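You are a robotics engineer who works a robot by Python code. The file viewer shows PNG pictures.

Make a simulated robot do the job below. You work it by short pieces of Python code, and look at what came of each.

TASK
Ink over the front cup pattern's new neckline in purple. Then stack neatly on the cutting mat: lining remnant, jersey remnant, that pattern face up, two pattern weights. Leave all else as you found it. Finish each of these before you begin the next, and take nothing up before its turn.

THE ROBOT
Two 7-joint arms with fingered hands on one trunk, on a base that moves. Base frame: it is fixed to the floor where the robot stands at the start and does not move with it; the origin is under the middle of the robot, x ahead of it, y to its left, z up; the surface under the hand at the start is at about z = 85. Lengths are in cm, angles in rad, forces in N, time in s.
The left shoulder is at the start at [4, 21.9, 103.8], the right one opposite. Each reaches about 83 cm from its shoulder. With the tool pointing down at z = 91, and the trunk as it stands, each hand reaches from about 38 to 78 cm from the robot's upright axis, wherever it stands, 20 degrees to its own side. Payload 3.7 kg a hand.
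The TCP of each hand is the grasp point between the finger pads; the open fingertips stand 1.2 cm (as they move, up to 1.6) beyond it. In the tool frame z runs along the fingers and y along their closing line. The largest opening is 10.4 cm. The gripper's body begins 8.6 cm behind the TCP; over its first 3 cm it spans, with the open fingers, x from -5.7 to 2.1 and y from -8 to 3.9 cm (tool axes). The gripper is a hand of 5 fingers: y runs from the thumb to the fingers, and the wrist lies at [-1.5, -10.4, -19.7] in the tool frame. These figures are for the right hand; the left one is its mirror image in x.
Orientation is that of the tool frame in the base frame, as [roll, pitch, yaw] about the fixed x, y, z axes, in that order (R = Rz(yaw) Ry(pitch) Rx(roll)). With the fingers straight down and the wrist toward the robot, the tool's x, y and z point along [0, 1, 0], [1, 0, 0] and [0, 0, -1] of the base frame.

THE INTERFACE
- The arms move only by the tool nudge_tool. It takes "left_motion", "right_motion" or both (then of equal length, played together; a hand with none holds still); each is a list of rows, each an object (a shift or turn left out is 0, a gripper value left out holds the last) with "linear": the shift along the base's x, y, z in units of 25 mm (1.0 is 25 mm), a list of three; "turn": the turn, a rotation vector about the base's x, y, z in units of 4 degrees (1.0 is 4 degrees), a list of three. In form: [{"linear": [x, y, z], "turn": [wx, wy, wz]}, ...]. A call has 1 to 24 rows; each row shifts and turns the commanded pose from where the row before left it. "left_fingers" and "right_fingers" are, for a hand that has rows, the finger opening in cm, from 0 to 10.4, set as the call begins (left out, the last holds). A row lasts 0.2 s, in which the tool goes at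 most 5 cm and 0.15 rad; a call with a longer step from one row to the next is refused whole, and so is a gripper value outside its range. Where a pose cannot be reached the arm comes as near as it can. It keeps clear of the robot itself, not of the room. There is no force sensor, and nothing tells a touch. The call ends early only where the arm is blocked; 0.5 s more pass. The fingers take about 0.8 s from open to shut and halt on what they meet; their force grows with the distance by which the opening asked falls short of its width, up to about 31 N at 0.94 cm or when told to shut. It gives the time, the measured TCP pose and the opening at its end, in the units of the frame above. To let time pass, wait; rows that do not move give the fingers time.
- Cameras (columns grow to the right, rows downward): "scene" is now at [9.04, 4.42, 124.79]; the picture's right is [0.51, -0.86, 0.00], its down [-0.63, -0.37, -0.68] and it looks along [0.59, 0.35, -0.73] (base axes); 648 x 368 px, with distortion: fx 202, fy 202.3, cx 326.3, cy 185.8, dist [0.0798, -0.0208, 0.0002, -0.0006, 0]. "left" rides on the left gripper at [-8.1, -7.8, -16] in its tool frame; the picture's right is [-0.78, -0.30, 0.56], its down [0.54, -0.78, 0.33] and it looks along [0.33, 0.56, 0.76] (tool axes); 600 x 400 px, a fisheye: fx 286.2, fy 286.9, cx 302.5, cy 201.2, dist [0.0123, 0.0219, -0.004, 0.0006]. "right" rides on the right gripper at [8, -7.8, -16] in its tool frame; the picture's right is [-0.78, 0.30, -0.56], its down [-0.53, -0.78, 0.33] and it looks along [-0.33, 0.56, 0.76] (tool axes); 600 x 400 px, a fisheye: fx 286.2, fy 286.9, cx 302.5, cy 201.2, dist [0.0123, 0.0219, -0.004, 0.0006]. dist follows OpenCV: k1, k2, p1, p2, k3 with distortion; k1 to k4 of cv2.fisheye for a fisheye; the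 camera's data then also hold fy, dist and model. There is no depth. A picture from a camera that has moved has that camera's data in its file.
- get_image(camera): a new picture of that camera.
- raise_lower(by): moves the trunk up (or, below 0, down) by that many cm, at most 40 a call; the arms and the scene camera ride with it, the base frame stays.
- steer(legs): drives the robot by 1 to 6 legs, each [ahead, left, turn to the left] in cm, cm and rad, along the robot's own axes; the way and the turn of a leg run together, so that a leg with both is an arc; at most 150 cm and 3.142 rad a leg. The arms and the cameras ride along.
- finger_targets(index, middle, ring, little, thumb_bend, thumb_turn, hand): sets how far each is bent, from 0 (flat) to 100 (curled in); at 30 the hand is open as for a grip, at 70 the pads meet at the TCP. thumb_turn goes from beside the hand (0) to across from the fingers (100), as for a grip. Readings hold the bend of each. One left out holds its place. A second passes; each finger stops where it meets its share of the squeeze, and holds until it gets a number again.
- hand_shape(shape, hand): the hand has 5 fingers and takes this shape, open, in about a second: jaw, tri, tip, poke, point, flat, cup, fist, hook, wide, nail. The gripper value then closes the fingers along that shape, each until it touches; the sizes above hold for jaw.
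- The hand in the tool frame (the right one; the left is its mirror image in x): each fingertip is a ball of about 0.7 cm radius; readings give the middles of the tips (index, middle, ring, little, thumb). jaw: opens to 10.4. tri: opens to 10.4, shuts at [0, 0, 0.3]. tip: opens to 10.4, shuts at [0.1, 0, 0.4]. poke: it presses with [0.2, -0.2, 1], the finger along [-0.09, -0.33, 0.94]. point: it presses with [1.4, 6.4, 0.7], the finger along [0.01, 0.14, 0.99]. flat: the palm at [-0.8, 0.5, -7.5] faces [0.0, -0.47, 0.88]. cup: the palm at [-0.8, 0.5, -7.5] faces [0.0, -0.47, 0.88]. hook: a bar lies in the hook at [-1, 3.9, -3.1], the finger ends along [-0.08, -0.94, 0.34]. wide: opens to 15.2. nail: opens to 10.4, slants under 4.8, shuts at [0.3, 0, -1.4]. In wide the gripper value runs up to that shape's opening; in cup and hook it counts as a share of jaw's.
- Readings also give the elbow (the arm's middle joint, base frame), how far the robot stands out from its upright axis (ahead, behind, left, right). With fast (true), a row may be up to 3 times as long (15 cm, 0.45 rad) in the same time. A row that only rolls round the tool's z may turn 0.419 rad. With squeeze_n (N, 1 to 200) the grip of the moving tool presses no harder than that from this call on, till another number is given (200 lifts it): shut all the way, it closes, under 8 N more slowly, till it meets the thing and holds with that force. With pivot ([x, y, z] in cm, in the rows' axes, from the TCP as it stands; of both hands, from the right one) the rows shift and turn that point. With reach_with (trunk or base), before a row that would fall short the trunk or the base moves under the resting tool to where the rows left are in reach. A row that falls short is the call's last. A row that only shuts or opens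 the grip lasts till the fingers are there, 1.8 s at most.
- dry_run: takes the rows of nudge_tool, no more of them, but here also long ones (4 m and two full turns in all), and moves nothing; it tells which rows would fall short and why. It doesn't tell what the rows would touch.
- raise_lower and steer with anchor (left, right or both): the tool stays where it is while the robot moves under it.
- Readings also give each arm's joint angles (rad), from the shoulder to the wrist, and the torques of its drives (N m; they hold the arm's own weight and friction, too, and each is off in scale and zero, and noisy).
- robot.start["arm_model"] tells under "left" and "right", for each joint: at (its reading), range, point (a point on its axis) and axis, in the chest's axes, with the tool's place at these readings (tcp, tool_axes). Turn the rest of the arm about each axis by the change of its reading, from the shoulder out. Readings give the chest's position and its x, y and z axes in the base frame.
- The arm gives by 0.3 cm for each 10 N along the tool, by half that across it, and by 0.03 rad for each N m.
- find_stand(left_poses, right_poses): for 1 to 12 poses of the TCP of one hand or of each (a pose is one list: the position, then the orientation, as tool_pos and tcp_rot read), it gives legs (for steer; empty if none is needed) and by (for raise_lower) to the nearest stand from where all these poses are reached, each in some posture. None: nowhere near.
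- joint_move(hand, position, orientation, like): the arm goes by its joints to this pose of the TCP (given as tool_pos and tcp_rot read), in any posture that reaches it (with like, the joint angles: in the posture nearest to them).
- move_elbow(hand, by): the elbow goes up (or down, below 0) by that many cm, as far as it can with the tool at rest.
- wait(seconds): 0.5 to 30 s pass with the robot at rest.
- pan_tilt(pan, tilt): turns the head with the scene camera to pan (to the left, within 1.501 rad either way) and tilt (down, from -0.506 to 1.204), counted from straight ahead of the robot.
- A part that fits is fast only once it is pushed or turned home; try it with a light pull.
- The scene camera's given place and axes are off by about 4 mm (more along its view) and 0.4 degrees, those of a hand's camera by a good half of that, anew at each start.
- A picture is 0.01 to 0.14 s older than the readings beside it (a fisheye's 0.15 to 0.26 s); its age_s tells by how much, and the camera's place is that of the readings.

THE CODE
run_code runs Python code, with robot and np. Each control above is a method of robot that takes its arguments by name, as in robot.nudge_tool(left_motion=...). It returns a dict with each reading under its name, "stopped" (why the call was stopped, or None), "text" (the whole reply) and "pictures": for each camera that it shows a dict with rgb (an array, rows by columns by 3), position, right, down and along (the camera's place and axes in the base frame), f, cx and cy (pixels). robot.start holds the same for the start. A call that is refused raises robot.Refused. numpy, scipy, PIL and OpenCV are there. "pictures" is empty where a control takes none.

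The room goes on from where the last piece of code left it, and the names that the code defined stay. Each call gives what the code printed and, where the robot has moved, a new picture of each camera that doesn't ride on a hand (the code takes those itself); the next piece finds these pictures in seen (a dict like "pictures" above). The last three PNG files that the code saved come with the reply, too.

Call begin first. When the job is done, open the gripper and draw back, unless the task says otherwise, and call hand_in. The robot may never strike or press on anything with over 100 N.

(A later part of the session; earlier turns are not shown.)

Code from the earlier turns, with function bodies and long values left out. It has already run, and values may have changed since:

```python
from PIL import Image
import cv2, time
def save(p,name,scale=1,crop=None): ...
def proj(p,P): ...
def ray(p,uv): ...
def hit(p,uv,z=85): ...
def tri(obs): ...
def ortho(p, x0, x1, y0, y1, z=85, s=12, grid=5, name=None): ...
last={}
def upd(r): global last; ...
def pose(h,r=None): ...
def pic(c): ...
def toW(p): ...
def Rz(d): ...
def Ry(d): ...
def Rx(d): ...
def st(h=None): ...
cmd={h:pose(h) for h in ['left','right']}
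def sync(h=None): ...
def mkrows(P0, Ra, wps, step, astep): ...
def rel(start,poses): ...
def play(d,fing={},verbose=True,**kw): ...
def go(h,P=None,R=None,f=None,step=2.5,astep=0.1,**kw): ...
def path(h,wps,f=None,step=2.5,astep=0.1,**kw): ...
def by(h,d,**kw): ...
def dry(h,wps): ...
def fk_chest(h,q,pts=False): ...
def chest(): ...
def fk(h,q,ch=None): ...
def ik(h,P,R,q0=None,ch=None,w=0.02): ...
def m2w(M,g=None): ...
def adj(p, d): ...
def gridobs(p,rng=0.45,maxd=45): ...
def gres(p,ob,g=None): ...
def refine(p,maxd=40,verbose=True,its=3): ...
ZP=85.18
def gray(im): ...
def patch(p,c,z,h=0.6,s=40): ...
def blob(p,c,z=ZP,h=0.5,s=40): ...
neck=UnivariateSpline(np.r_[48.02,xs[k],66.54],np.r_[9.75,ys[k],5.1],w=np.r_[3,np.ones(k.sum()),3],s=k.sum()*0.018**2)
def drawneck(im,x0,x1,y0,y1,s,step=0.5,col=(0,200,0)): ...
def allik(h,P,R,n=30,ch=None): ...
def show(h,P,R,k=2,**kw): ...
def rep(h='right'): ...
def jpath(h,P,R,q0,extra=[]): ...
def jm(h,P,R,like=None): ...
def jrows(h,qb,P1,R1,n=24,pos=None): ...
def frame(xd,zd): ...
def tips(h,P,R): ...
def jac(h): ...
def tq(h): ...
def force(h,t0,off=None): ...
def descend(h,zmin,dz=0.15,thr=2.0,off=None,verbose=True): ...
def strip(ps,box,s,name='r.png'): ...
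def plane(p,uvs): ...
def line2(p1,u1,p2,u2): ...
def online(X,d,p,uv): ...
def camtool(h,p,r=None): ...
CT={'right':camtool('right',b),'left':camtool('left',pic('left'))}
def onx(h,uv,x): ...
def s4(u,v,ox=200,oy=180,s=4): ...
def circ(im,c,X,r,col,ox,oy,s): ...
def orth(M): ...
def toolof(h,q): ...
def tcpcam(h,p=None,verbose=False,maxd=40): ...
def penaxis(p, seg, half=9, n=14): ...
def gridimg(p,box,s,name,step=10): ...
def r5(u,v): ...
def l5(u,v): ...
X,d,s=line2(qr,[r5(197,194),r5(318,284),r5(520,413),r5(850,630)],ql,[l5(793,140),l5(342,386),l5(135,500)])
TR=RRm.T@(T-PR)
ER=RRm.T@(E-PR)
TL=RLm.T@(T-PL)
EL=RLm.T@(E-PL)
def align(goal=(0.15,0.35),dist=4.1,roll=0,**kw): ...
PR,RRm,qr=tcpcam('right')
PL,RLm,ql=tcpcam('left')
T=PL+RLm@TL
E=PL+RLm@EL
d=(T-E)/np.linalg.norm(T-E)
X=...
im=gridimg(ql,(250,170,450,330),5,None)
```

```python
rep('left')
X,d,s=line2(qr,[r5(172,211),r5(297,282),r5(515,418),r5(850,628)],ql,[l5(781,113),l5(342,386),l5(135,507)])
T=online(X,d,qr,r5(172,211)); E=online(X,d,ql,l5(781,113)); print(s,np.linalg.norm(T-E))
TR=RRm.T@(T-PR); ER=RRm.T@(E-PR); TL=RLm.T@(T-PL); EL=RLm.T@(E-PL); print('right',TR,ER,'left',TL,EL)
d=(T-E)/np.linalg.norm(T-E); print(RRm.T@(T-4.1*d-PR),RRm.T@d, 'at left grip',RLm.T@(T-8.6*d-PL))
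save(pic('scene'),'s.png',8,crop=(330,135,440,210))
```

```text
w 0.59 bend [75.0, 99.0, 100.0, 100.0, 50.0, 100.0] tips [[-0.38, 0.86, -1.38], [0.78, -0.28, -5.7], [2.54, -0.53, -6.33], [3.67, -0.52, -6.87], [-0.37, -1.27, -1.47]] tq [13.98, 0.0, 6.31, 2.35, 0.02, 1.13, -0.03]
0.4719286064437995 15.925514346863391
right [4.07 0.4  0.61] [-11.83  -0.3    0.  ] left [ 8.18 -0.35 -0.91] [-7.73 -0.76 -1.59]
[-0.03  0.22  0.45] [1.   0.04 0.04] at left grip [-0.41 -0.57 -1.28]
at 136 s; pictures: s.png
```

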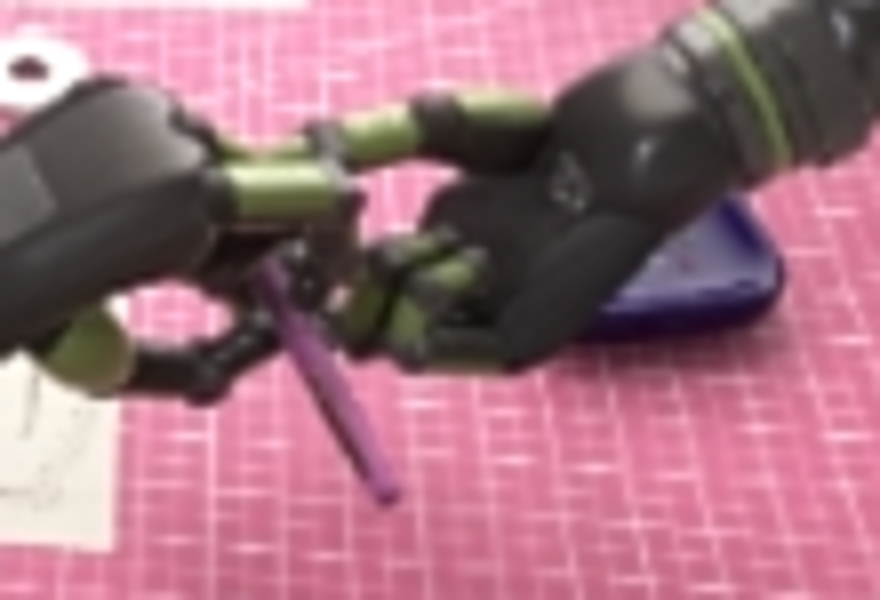

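```python
go('right',f=1.5); upd(robot.wait(seconds=0.5)); rep(); a=pic('right')
go('right',f=0,squeeze_n=5); upd(robot.wait(seconds=0.5)); rep(); rep('left')
PR,RRm,qr=tcpcam('right'); PL,RLm,ql=tcpcam('left')
im=gridimg(qr,(210,180,410,340),5,None)
for X in np.array(last['right_fingertips'])[[0,1,4]]: circ(im,CT['right'],X,0.65,(255,255,0),210,180,5)
Image.fromarray(im).save('r.png'); gridimg(ql,(250,170,450,330),5,'l.png');
```

```text
right at [51.54 -4.12 96.05] err [-0.18 -0.11  0.06] aerr [ 0.11 -0.13 -0.13] w 1.67 t 137.0
w 1.22 bend [64.0, 64.0, 95.0, 97.0, 66.0, 100.0] tips [[0.81, 1.53, 0.39], [-0.87, 1.51, 0.39], [-2.49, -0.68, -5.53], [-3.55, -0.85, -6.21], [0.07, -1.65, 0.37]] tq [15.93, 0.37, 8.01, 0.22, 0.93, -0.16, 0.02]
right at [51.54 -4.12 96.05] err [-0.18 -0.11  0.06] aerr [ 0.11 -0.13 -0.02] w 0.43 t 138.4
w 0.43 bend [67.0, 68.0, 99.0, 100.0, 68.0, 100.0] tips [[0.89, 0.98, 0.36], [-0.81, 1.04, 0.35], [-2.55, -0.72, -6.21], [-3.63, -0.85, -6.61], [0.03, -1.02, 0.27]] tq [15.94, 0.54, 7.94, 0.11, 0.86, -0.16, 0.01]
w 0.61 bend [75.0, 99.0, 100.0, 100.0, 50.0, 100.0] tips [[-0.38, 0.86, -1.38], [0.78, -0.28, -5.7], [2.54, -0.53, -6.33], [3.67, -0.52, -6.87], [-0.37, -1.27, -1.47]] tq [14.29, -0.31, 6.84, 2.61, -0.01, 1.17, -0.01]
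at 139 s; pictures: scene, r.png, l.png
```

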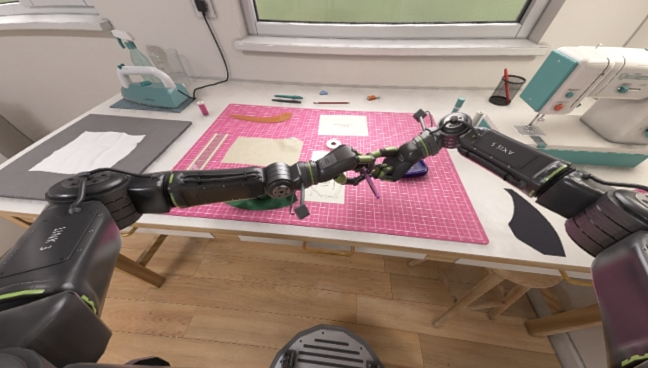

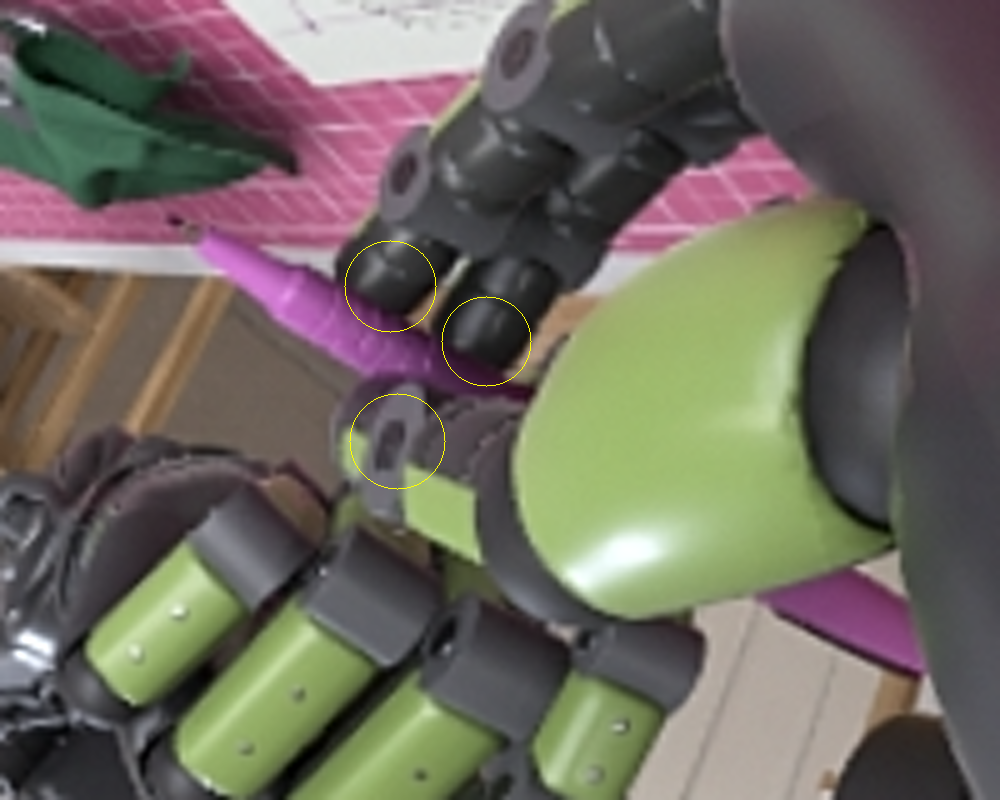

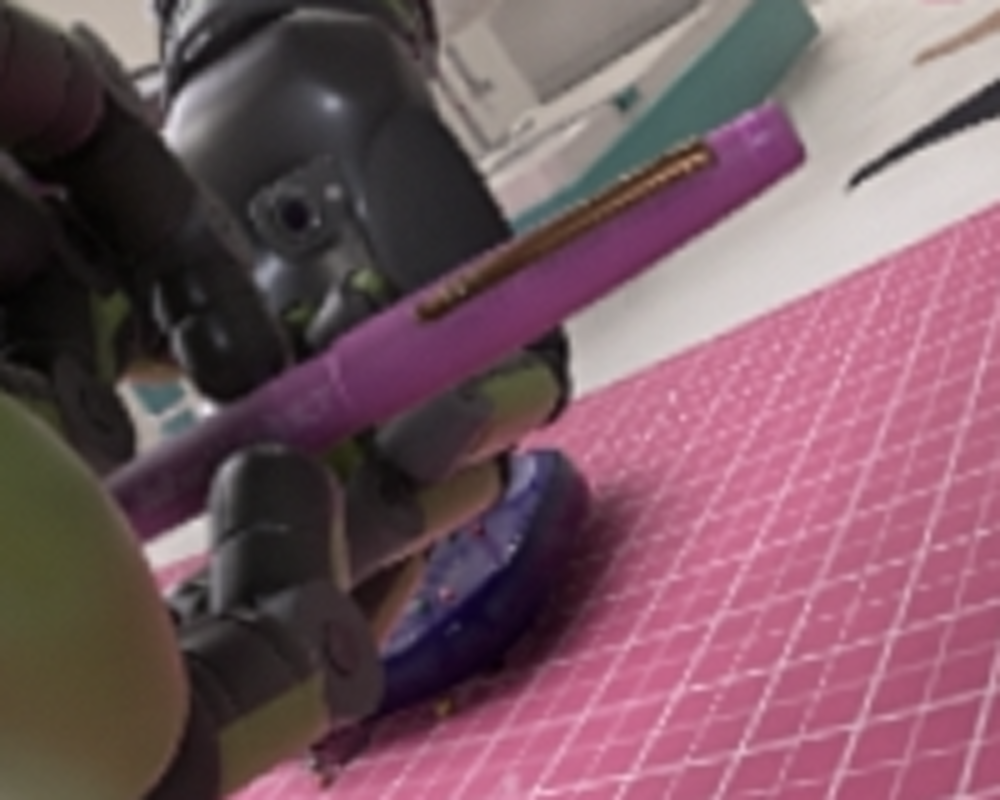

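```python
def meas(tipuv=None):
    global PR,RRm,qr,PL,RLm,ql
    PR,RRm,qr=tcpcam('right'); PL,RLm,ql=tcpcam('left')
    T=PL+RLm@TL; E=PL+RLm@EL; d=(T-E)/np.linalg.norm(T-E); return RRm.T@(T-4.1*d-PR)
print(meas()); ims=[qr]
go('right',f=1.4,verbose=False); by('right',cmd['right'][1]@np.array([0,0,0.22]),verbose=False); upd(robot.wait(seconds=0.5)); print(meas())
go('right',f=0,squeeze_n=5); upd(robot.wait(seconds=0.5)); rep(); print(meas()); ims.append(qr)
strip(ims,(230,190,350,290),6)
```

```text
[-0.03  0.26  0.44]
[-0.01  0.17  0.18]
right at [51.52 -3.92 96.04] err [-0.13 -0.12  0.02] aerr [ 0.17 -0.12 -0.19] w 0.14 t 142.3
w 0.14 bend [67.0, 69.0, 99.0, 100.0, 70.0, 100.0] tips [[0.98, 0.9, 0.45], [-0.77, 0.9, 0.41], [-2.46, -0.76, -6.15], [-3.57, -0.76, -6.77], [0.0, -0.95, 0.32]] tq [15.76, 0.62, 7.96, 0.28, 0.84, -0.16, -0.02]
[-0.01  0.21  0.15]
at 143 s; pictures: scene, r.png
```

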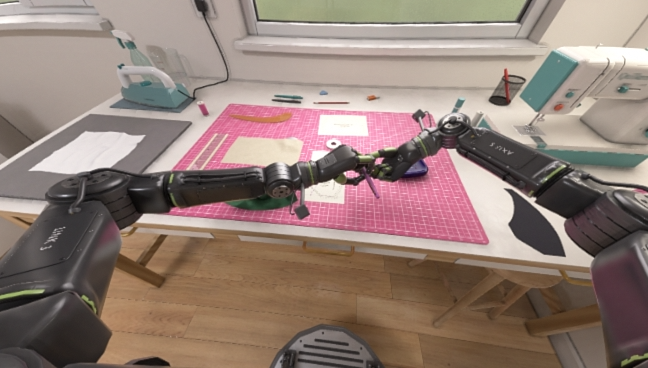

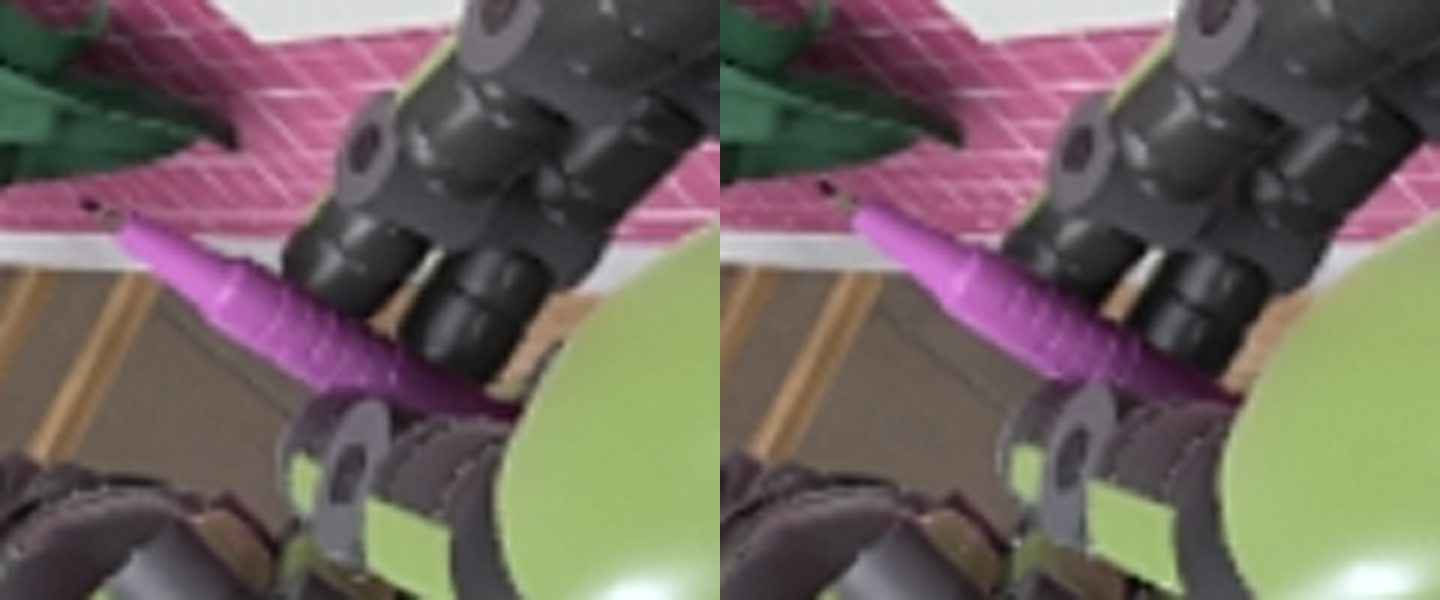

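```python
ims=[]
for dz in [-0.3,-0.15,-0.15]:
    go('right',f=1.4,verbose=False); by('right',cmd['right'][1]@np.array([0,0,dz]),verbose=False); upd(robot.wait(seconds=0.5)); m0=meas()
    go('right',f=0,squeeze_n=5,verbose=False); upd(robot.wait(seconds=0.5)); print(m0,meas(),last['right_grip_width'],np.array(last['right_fingertips'])[[0,1,4]].ravel(),last['left_grip_width']); ims.append(qr)
strip(ims,(230,190,340,290),5)
```

```text
[-0.07  0.2   0.49] [-0.07  0.19  0.49] 0.48 [ 0.91  0.92  0.49 -0.91  0.83  0.33  0.09 -1.07  0.29] 0.61
[-0.05  0.19  0.63] [-0.06  0.2   0.64] 0.3 [ 0.77  0.78  0.4  -0.93  0.8   0.46  0.03 -1.12  0.31] 0.61
[-0.03  0.19  0.76] [-0.02  0.21  0.76] 0.08 [ 0.87  0.85  0.42 -0.88  0.88  0.37  0.   -0.99  0.37] 0.57
at 154 s; pictures: scene, r.png
```

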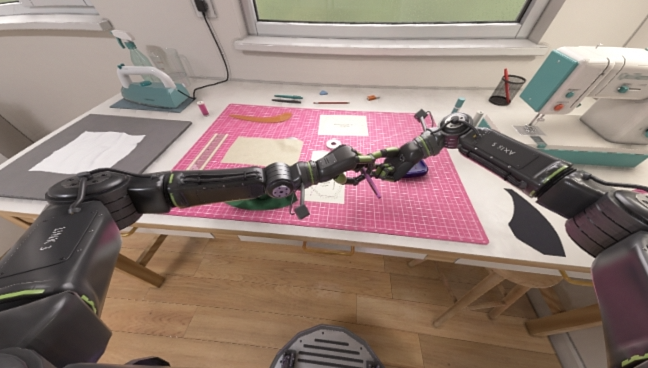

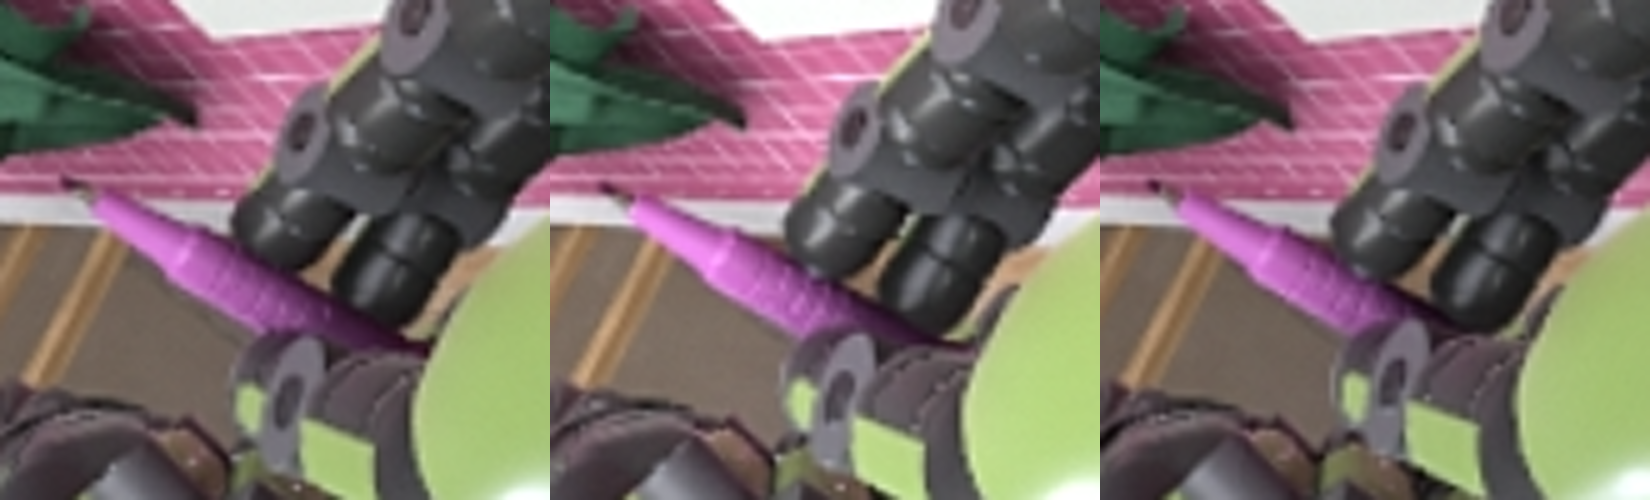

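```python
go('right',f=1.4,verbose=False); 
for i in range(2):
    m0=meas(); by('right',cmd['right'][1]@np.array([0,0,m0[2]-0.42]),verbose=False); upd(robot.wait(seconds=0.5))
print(meas()); ims=[]
for sq in [5,10,16]:
    go('right',f=0,squeeze_n=sq,verbose=False); upd(robot.wait(seconds=1 if sq<16 else 8)); print(sq,meas(),last['right_grip_width'],np.array(last['right_fingertips'])[[0,1,4]].ravel(),last['left_grip_width']); ims.append(qr)
strip(ims,(230,190,340,290),5)
```

```text
[-0.06  0.27  0.31]
5 [-0.07  0.28  0.33] 0.31 [ 0.89  0.91  0.36 -0.83  0.87  0.41 -0.01 -1.11  0.29] 0.58
10 [-0.08  0.27  0.32] 0.31 [ 0.9   0.84  0.4  -0.87  0.89  0.44 -0.01 -1.11  0.29] 0.58
16 [-0.08  0.29  0.32] 0.32 [ 0.87  0.84  0.43 -1.05  0.87  0.44 -0.18 -1.06  0.34] 0.58
at 171 s; pictures: scene, r.png
```

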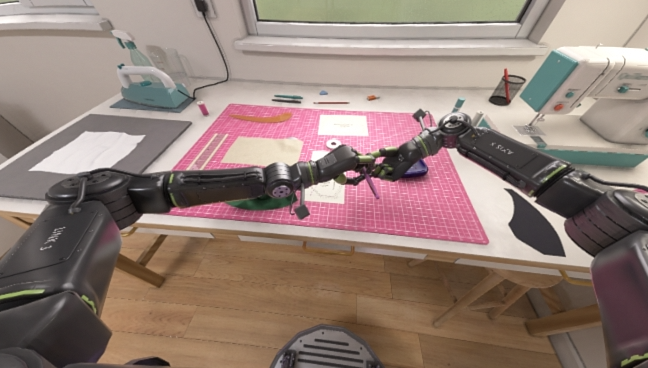

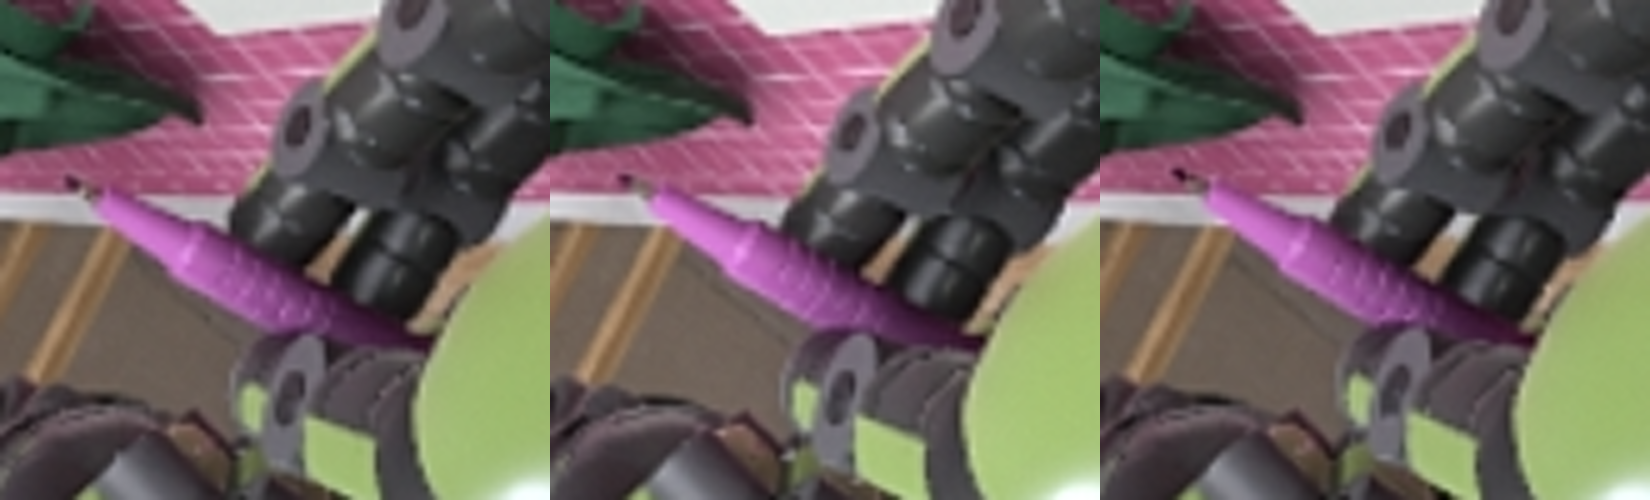

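```python
def tiptrack(p,guess=None,r=14):
    # cone centroid + axis from purple pixels near the tip (right camera)
    im=p['rgb'].astype(float); Y,X=np.mgrid[:400,:600]
    w=np.clip((im[...,2]-im[...,1]-45)/30,0,1)*np.clip((im[...,2]/(im[...,0]+1)-0.85)/0.08,0,1)
    w*=(X>225)&(X<300)&(Y>200)&(Y<270)
    out=[]
    for x0,x1 in [(255,262),(268,274)]:
        ww=w[:,x0:x1]; out.append((ww*Y[:,x0:x1]).sum()/ww.sum())
    return np.array(out)
print([tiptrack(p) for p in ims])
for i in range(4):
    upd(robot.wait(seconds=4)); p=pic('right'); ims.append(p); print(last['t'],tiptrack(p),last['right_grip_width'],np.array(last['right_fingertips'])[[0,1,4]].ravel(),last['left_grip_width'])
    if last['right_grip_width']<0.15: break
strip(ims[-3:],(230,190,340,290),5)
```

```text
[array([234.88, 242.08]), array([233.96, 241.35]), array([232.64, 240.2 ])]
174.6 [233.49 241.1 ] 0.3 [ 0.87  0.82  0.35 -1.05  0.87  0.44 -0.18 -1.06  0.34] 0.58
178.6 [233.04 240.62] 0.29 [ 0.87  0.82  0.35 -1.05  0.87  0.44 -0.18 -1.06  0.34] 0.58
182.6 [234.4 241.7] 0.28 [ 0.84  0.62  0.37 -0.99  0.81  0.38 -0.17 -1.03  0.32] 0.58
186.6 [234.15 241.36] 0.34 [ 0.84  0.62  0.37 -0.81  0.83  0.24 -0.13 -1.01  0.23] 0.58
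at 187 s; pictures: scene, r.png
```

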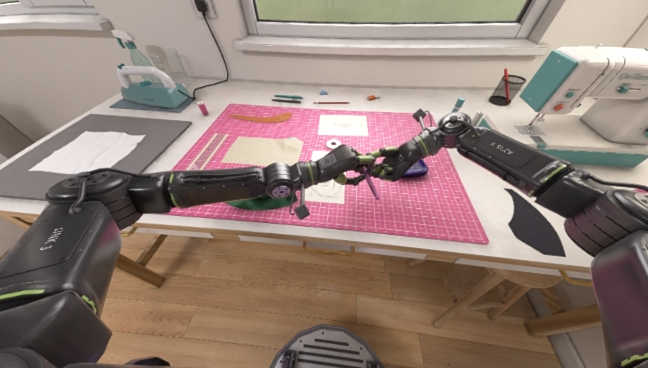

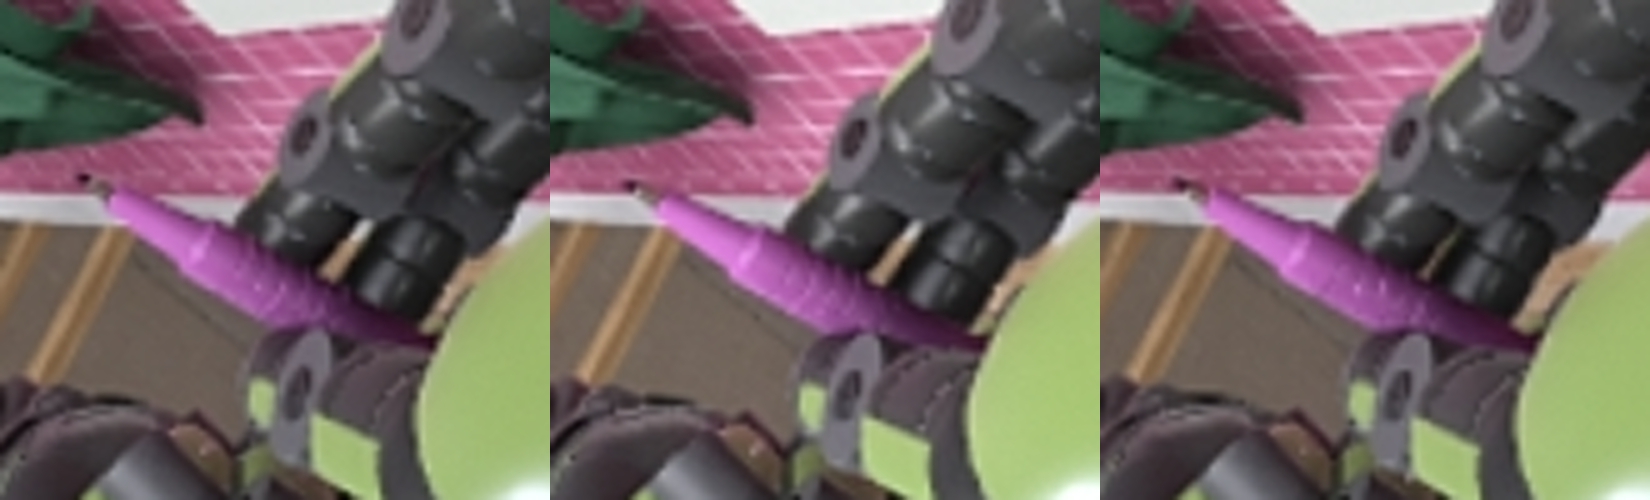

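```python
go('right',f=1.4,verbose=False); upd(robot.wait(seconds=0.5)); print(meas())
for i in range(4):
    m0=meas()
    if abs(m0[2]-0.42)<0.04: break
    by('right',cmd['right'][1]@np.array([0,0,0.7*(m0[2]-0.42)]),verbose=False); upd(robot.wait(seconds=0.5))
print(meas(),tiptrack(qr)); ims=[qr]
go('right',f=0,squeeze_n=5,verbose=False);go('right',f=0,squeeze_n=9,verbose=False)
for i in range(5):
    upd(robot.wait(seconds=3)); p=pic('right'); ims.append(p); print(last['t'],tiptrack(p),last['right_grip_width'],np.array(last['right_fingertips'])[[0,1,4]].ravel(),last['left_grip_width'])
strip([ims[0],ims[1],ims[-1]],(230,190,340,290),5)
```

```text
[-0.06  0.27  0.36]
[-0.07  0.25  0.39] [234.12 241.53]
193.8 [235.79 242.85] 0.5 [ 0.93  0.81  0.42 -0.91  0.88  0.39  0.04 -1.06  0.28] 0.58
196.8 [235.96 242.92] 0.5 [ 0.93  0.81  0.42 -0.91  0.88  0.39  0.04 -1.06  0.28] 0.58
199.8 [235.94 242.83] 0.5 [ 0.93  0.81  0.42 -0.91  0.88  0.39  0.04 -1.06  0.28] 0.58
202.8 [235.94 242.93] 0.5 [ 0.93  0.81  0.42 -0.91  0.88  0.39  0.04 -1.06  0.28] 0.58
205.8 [235.95 242.84] 0.5 [ 0.93  0.81  0.42 -0.91  0.88  0.39  0.04 -1.06  0.28] 0.58
at 206 s; pictures: scene, r.png
```

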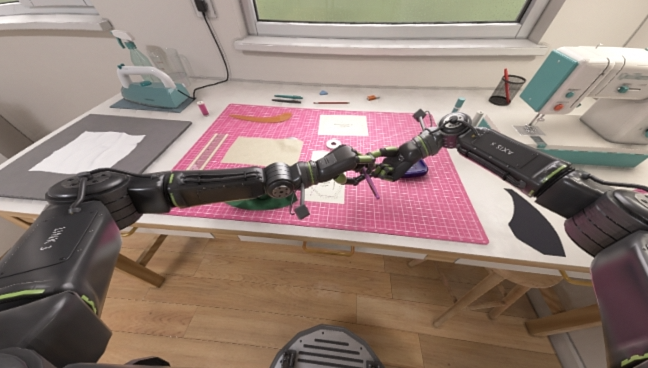

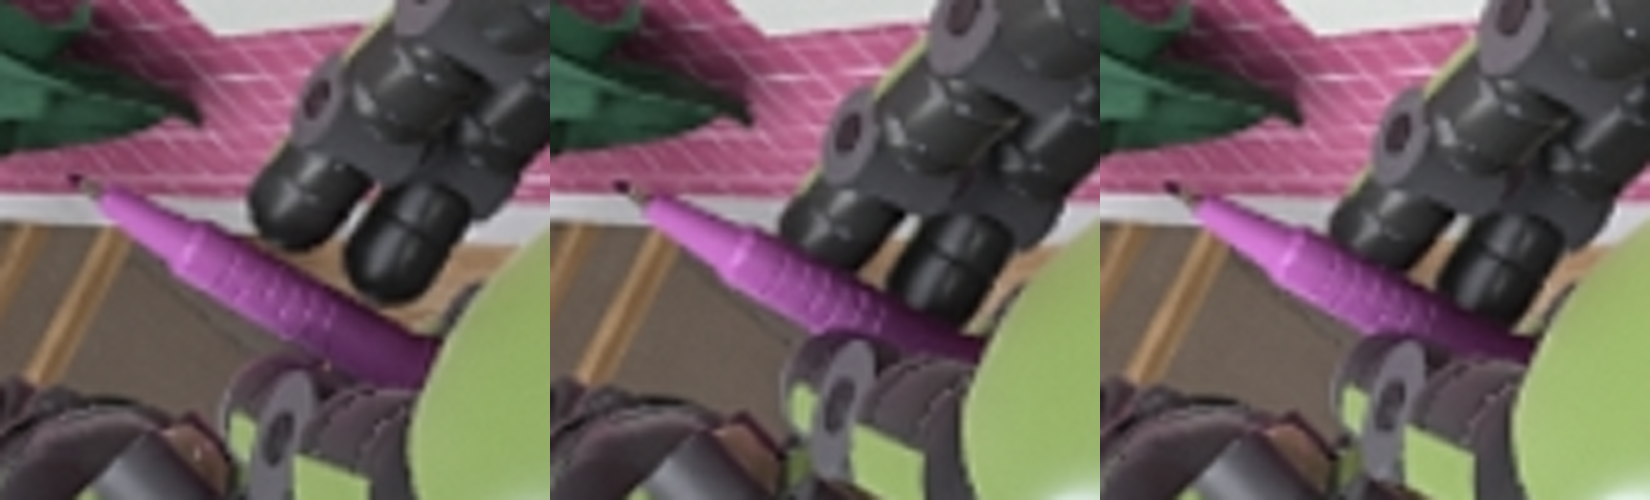

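```python
go('left',f=2.0); ims=[]
for i in range(3):
    upd(robot.wait(seconds=3)); p=pic('right'); ims.append(p); print(last['t'],tiptrack(p),last['right_grip_width'],np.array(last['right_fingertips'])[[0,1,4]].ravel(),last['left_grip_width'])
meas(); gridimg(qr,(210,180,410,340),5,'r.png'); gridimg(ql,(250,170,450,330),5,'l.png');
```

```text
left at [48.03 -6.13 95.6 ] err [ 0.03 -0.13  0.1 ] aerr [ 0.02  0.32 -0.17] w 2.03 t 207.1
210.1 [238.68 244.45] 0.37 [ 0.94  0.82  0.45 -0.91  0.88  0.39  0.01 -1.13  0.25] 2.03
213.1 [238.73 244.49] 0.37 [ 0.94  0.82  0.45 -0.91  0.88  0.39  0.01 -1.13  0.25] 2.03
216.1 [238.66 244.36] 0.37 [ 0.94  0.82  0.45 -0.91  0.88  0.39  0.01 -1.13  0.25] 2.03
at 216 s; pictures: scene, r.png, l.png
```

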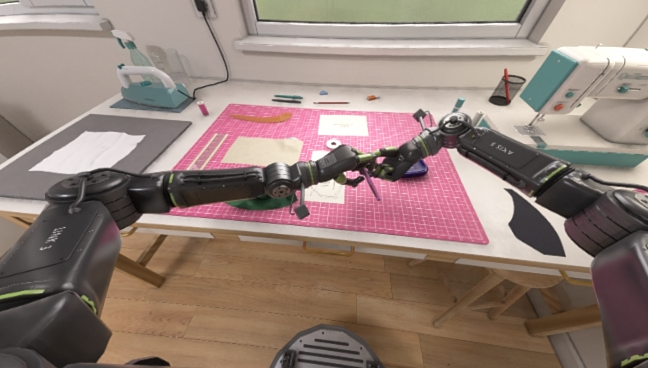

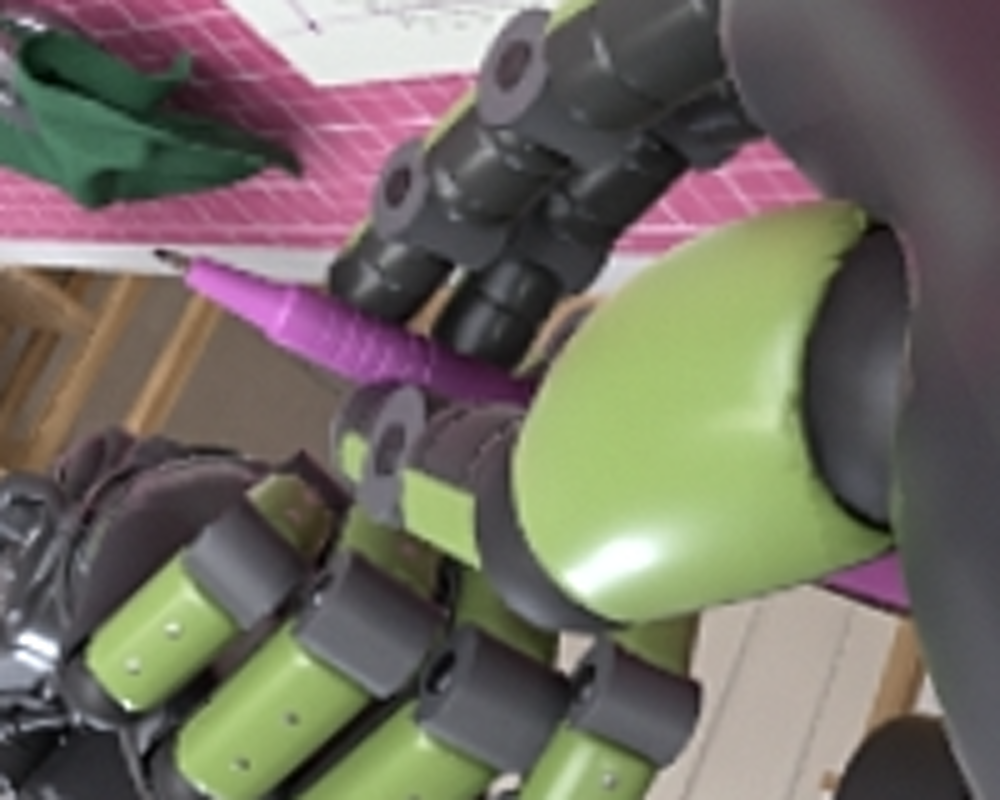

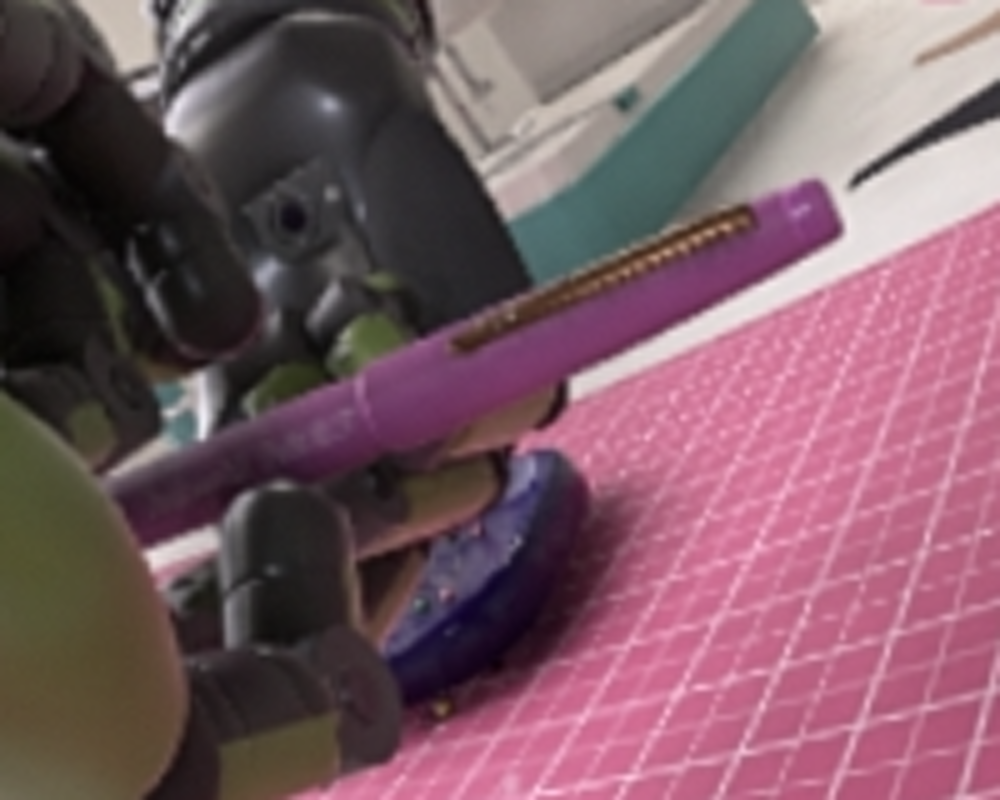

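```python
X,d,s=line2(qr,[r5(154,253),r5(286,316),r5(420,376),r5(890,580)],ql,[l5(835,203),l5(372,412),l5(135,510)])
T=online(X,d,qr,r5(154,253)); E=online(X,d,ql,l5(835,203)); print(s,np.linalg.norm(T-E))
TR=RRm.T@(T-PR); ER=RRm.T@(E-PR); TL=RLm.T@(T-PL); EL=RLm.T@(E-PL); print('right',TR,ER,'left',TL,EL)
d=(T-E)/np.linalg.norm(T-E); print(RRm.T@(T-4.1*d-PR),RRm.T@d, 'at left grip',RLm.T@(T-8.6*d-PL)); rep('left'); rep()
go('left',f=2.8); upd(robot.wait(seconds=1)); meas(); print(tiptrack(qr)); rep()
gridimg(qr,(210,180,410,340),5,'r.png'); gridimg(ql,(250,170,450,330),5,'l.png');
```

```text
0.49087400842788 15.975752339716763
right [ 4.02 -0.26  0.74] [-11.87   0.92  -0.47] left [ 8.16  0.17 -1.41] [-7.7  -1.63 -0.68]
[-0.06  0.04  0.43] [ 0.99 -0.07  0.08] at left grip [-0.38 -0.79 -1.02]
w 2.03 bend [72.0, 93.0, 95.0, 96.0, 50.0, 100.0] tips [[-0.31, 1.67, -1.4], [0.84, -0.42, -4.65], [2.48, -0.69, -5.49], [3.74, -0.75, -6.21], [-0.2, -1.8, -1.46]] tq [14.11, -0.02, 6.46, 2.43, -0.02, 1.1, -0.05]
w 0.37 bend [69.0, 69.0, 100.0, 100.0, 68.0, 100.0] tips [[0.94, 0.82, 0.45], [-0.91, 0.88, 0.39], [-2.52, -0.4, -6.61], [-3.78, -0.56, -7.18], [0.01, -1.13, 0.25]] tq [15.97, 0.38, 7.99, 0.2, 0.95, -0.17, 0.02]
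left at [48.03 -6.13 95.59] err [ 0.03 -0.13  0.09] aerr [ 0.02  0.32 -0.17] w 2.76 t 216.7
[238.25 244.16]
w 0.56 bend [68.0, 68.0, 100.0, 100.0, 67.0, 100.0] tips [[0.94, 0.82, 0.45], [-0.91, 0.88, 0.39], [-2.52, -0.4, -6.61], [-3.78, -0.56, -7.18], [-0.07, -0.99, 0.16]] tq [15.93, 0.42, 8.07, 0.1, 0.96, -0.16, 0.01]
at 218 s; pictures: scene, r.png, l.png
```

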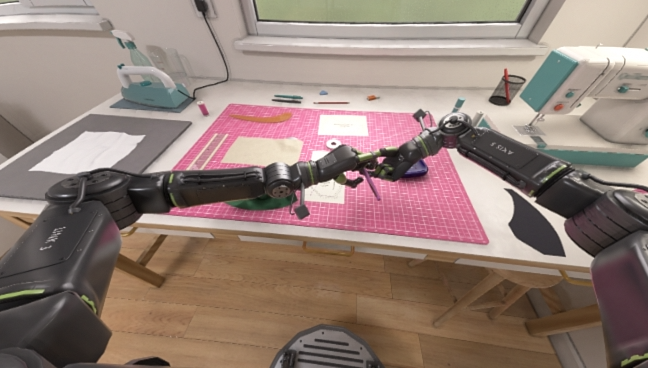

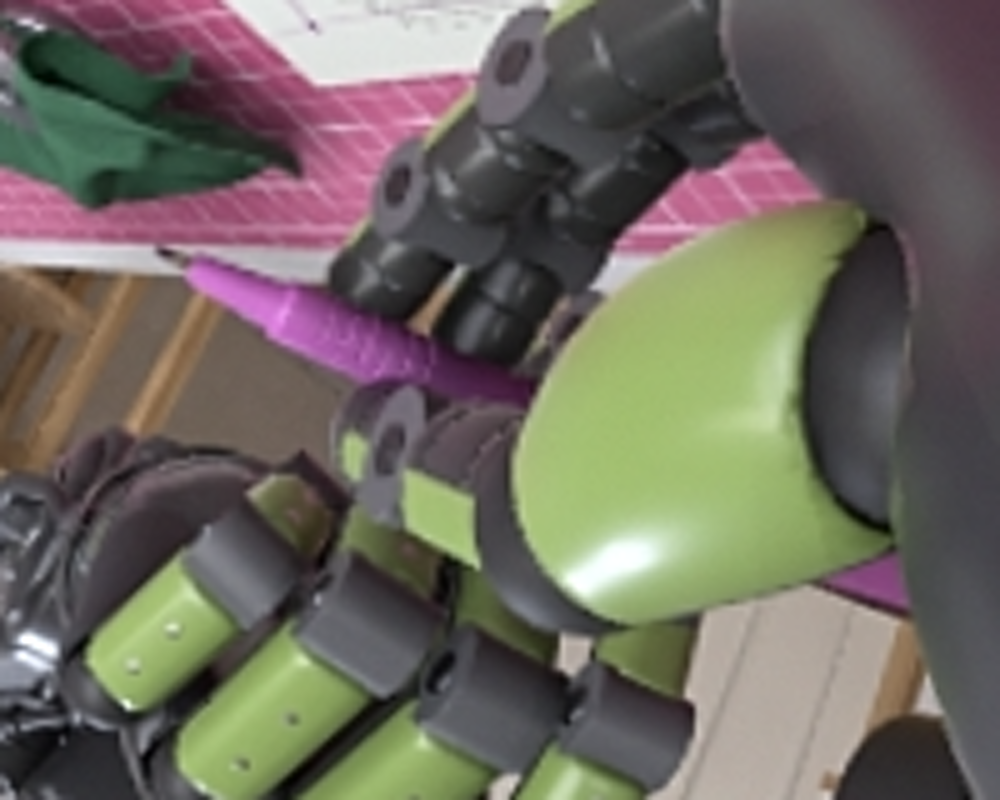

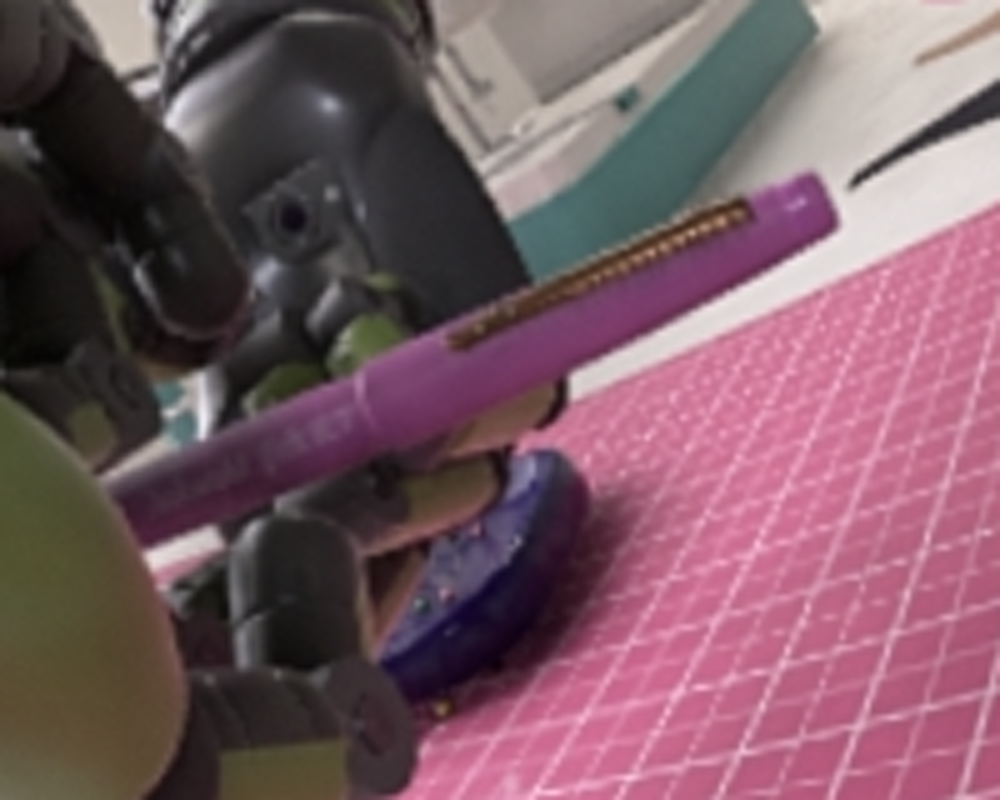

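```python
go('left',f=4.0,verbose=False)
by('left',cmd['left'][1]@np.array([0,0,-4]),step=0.8); 
go('left',[50,14,101]); print(tiptrack(pic('right'))); rep()
TIP=TR.copy(); REAR=ER.copy()
def wpose(yaw,b=0.17,c=0.42):
    u=np.array([-np.sqrt(1-b*b-c*c),-b,-c])   # world up in tool axes
    zt=np.array([0,0,1.]); f=zt-u*(zt@u); f/=np.linalg.norm(f); l=np.cross(u,f)
    return Rz(yaw)@np.array([f,l,u])
Rw=wpose(-10); print(Rw, 'elev',np.degrees(np.arcsin(-(Rw@(TIP-REAR))[2]/np.linalg.norm(TIP-REAR))))
for nm,X in [('cam',[8,-7.8,-16]),('wrist',[-1.5,-10.4,-19.7]),('rear',REAR),('idxPIP',[1,3.8,-4.5]),('thumbbase',[1.5,-5,-9])]: print(nm,Rw@(np.array(X)-TIP))
for x in [66.5,57,48]:
    P=np.array([x,neck(x),ZP])-Rw@TIP; print(ik('right',P,Rw,[1.4,0.26,-1.5,1.63,0.65,-0.95,0.05])[:2]); show('right',P,Rw,2,n=10)
```

```text
left at [46.89 -2.95 97.67] err [ 0.11  0.02 -0.12] aerr [0.11 0.23 0.12] w 4.01 t 219.7
left at [ 50.33  14.   101.02] err [0.33 0.   0.02] aerr [0.11 0.23 0.12] w 4.01 t 222.4
[237.14 243.38]
w 0.43 bend [68.0, 69.0, 100.0, 100.0, 68.0, 100.0] tips [[0.94, 0.82, 0.45], [-0.91, 0.88, 0.39], [-2.52, -0.4, -6.61], [-3.78, -0.56, -7.18], [-0.01, -1.06, 0.34]] tq [16.04, 0.55, 8.05, 0.09, 0.94, -0.13, 0.01]
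[[-0.44  0.09  0.89]
 [-0.11  0.98 -0.16]
 [-0.89 -0.17 -0.42]] elev 64.92618670517695
cam [-17.41  -5.21   4.76]
wrist [-16.79  -6.1   15.23]
rear [ 6.    3.14 14.47]
idxPIP [-2.98  5.15  4.2 ]
thumbbase [-8.04 -2.83  7.14]
(array([ 1.4 ,  0.19, -1.69,  1.28,  0.41, -0.6 , -0.22]), np.float64(0.0017277860476270065))
   margin 0.58 [ 1.21  0.18 -1.38  1.28  0.4  -0.68 -0.53] elbow [ 33.86 -25.78 100.98] wrist [ 49.68  -1.06 100.43]
   margin 0.47 [ 0.95  0.07 -0.95  1.28  0.33 -0.79 -0.95] elbow [ 30.72 -22.61  94.31] wrist [ 49.68  -1.06 100.43]
(array([ 1.35,  0.26, -1.68,  1.67,  0.24, -0.91, -0.06]), np.float64(0.0015599492786145485))
   margin 0.65 [ 1.14  0.25 -1.42  1.67  0.21 -0.96 -0.32] elbow [ 32.72 -28.06  99.1 ] wrist [ 40.18   0.3  100.43]
   margin 0.55 [ 0.84  0.15 -1.05  1.67  0.15 -1.02 -0.72] elbow [ 28.41 -25.04  91.44] wrist [ 40.18   0.3  100.43]
(array([ 1.33,  0.16, -1.73,  1.89,  0.16, -1.21,  0.07]), np.float64(0.002361246658536678))
   margin 0.57 [ 1.03  0.17 -1.43  1.89  0.06 -1.25 -0.27] elbow [ 31.37 -25.34  95.65] wrist [ 31.18   3.61 100.43]
   margin 0.12 [ 0.26 -0.28 -0.71  1.89 -0.22 -1.16 -1.29] elbow [ 13.46 -12.13  83.13] wrist [ 31.18   3.61 100.43]
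at 222 s; pictures: scene
```

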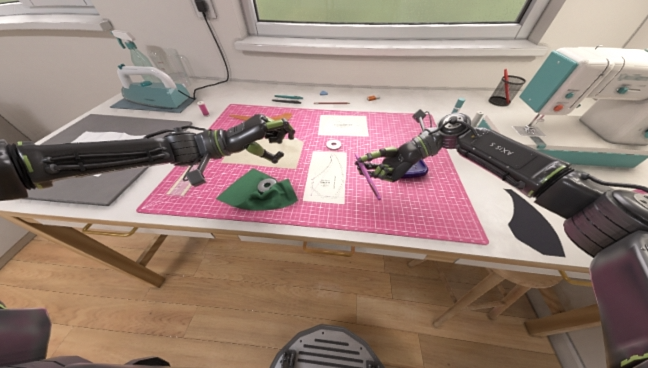

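```python
Rw=wpose(-5); Pw=np.array([56,-4,93])-Rw@TIP
qW,e,_=ik('right',Pw,Rw,[1.45,0.4,-1.6,1.6,0.3,-0.7,-0.2]); print(qW,e,Pw)
def clear(h,poses,pts):
    for P,R in poses[::max(1,len(poses)//10)]+poses[-1:]:
        print(P,' '.join('%s %.1f'%(k,(P+R@np.array(v))[2]) for k,v in pts.items()))
HP={'cam':[8,-7.8,-16],'wrist':[-1.5,-10.4,-19.7],'tip':TIP,'rear':REAR,'mcpI':[1.5,3,-9],'mcpL':[-5,3,-9]}
w=jrows('right',qW,Pw,Rw,n=24,pos='lin'); w=[(P+np.array([0,0,3*np.sin(np.pi*(i+1)/24)]),R) for i,(P,R) in enumerate(w)]
clear('right',w,HP); dry('right',w)
qq=np.array(last['right_joint angles'])
for P,R in w[1::2]:
    qq,e,pts=ik('right',P,R,qq); print(qq,round(e,2),pts[3])
```

```text
[ 1.54  0.64 -1.66  1.96  0.52 -0.76 -0.25] 0.0012524142275621346 [57.05 -3.08 96.85]
[51.95 -4.01 96.42] cam 101.3 wrist 103.0 tip 96.9 rear 95.2 mcpI 91.9 mcpL 91.7
[52.39 -3.92 97.25] cam 99.7 wrist 101.6 tip 97.5 rear 96.8 mcpI 91.7 mcpL 92.0
[52.84 -3.84 98.  ] cam 97.9 wrist 100.3 tip 97.9 rear 98.8 mcpI 91.6 mcpL 92.6
[53.28 -3.76 98.62] cam 95.9 wrist 99.2 tip 98.0 rear 101.0 mcpI 91.7 mcpL 93.5
[53.72 -3.68 99.08] cam 94.1 wrist 98.5 tip 97.9 rear 103.3 mcpI 91.9 mcpL 94.7
[54.17 -3.6  99.36] cam 92.7 wrist 98.3 tip 97.5 rear 105.4 mcpI 92.4 mcpL 96.2
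[54.61 -3.52 99.43] cam 91.8 wrist 98.7 tip 97.0 rear 107.3 mcpI 93.1 mcpL 97.8
[55.05 -3.44 99.3 ] cam 91.5 wrist 99.6 tip 96.3 rear 108.7 mcpI 94.1 mcpL 99.5
[55.5  -3.36 98.98] cam 91.9 wrist 101.0 tip 95.5 rear 109.5 mcpI 95.2 mcpL 101.2
[55.94 -3.28 98.5 ] cam 93.0 wrist 102.8 tip 94.7 rear 109.7 mcpI 96.3 mcpL 102.6
[56.39 -3.2  97.89] cam 94.6 wrist 104.9 tip 93.9 rear 109.2 mcpI 97.4 mcpL 103.7
[56.83 -3.12 97.2 ] cam 96.6 wrist 107.1 tip 93.3 rear 108.2 mcpI 98.4 mcpL 104.4
[57.05 -3.08 96.85] cam 97.8 wrist 108.2 tip 93.0 rear 107.5 mcpI 98.8 mcpL 104.6
every row is in reach
right fingertips at the last pose, as now bent (base frame): [[54.1, 17.9, 95.7], [54.7, 18.5, 97.3], [49.6, 16.1, 101.9], [49.6, 16.2, 103.2], [55.0, 16.4, 96.9]]
[ 1.27  0.69 -1.37  1.31 -0.65  1.13 -1.43] 0.0 [ 28.93 -40.7  104.47]
[ 1.21  0.74 -1.34  1.41 -0.58  0.98 -1.35] 0.0 [ 27.48 -42.05 103.39]
[ 1.15  0.78 -1.32  1.5  -0.5   0.83 -1.27] 0.0 [ 26.18 -43.08 102.44]
[ 1.1   0.82 -1.3   1.6  -0.42  0.67 -1.17] 0.0 [ 25.08 -43.84 101.68]
[ 1.06  0.84 -1.3   1.69 -0.35  0.5  -1.07] 0.0 [ 24.25 -44.37 101.19]
[ 1.05  0.85 -1.31  1.78 -0.27  0.32 -0.96] 0.0 [ 23.81 -44.7  101.06]
[ 1.06  0.86 -1.34  1.87 -0.18  0.13 -0.85] 0.0 [ 23.88 -44.8  101.42]
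[ 1.11  0.85 -1.38  1.94 -0.06 -0.07 -0.75] 0.0 [ 24.5  -44.62 102.22]
[ 1.17  0.83 -1.42  1.99  0.08 -0.27 -0.67] 0.0 [ 25.56 -44.03 103.19]
[ 1.24  0.78 -1.44  2.02  0.24 -0.47 -0.59] 0.0 [ 26.96 -42.96 104.18]
[ 1.3   0.72 -1.44  2.01  0.4  -0.66 -0.52] 0.0 [ 28.6  -41.4  105.21]
[ 1.35  0.64 -1.43  1.96  0.56 -0.85 -0.45] 0.0 [ 30.37 -39.32 106.31]
at 222 s; pictures: scene
```

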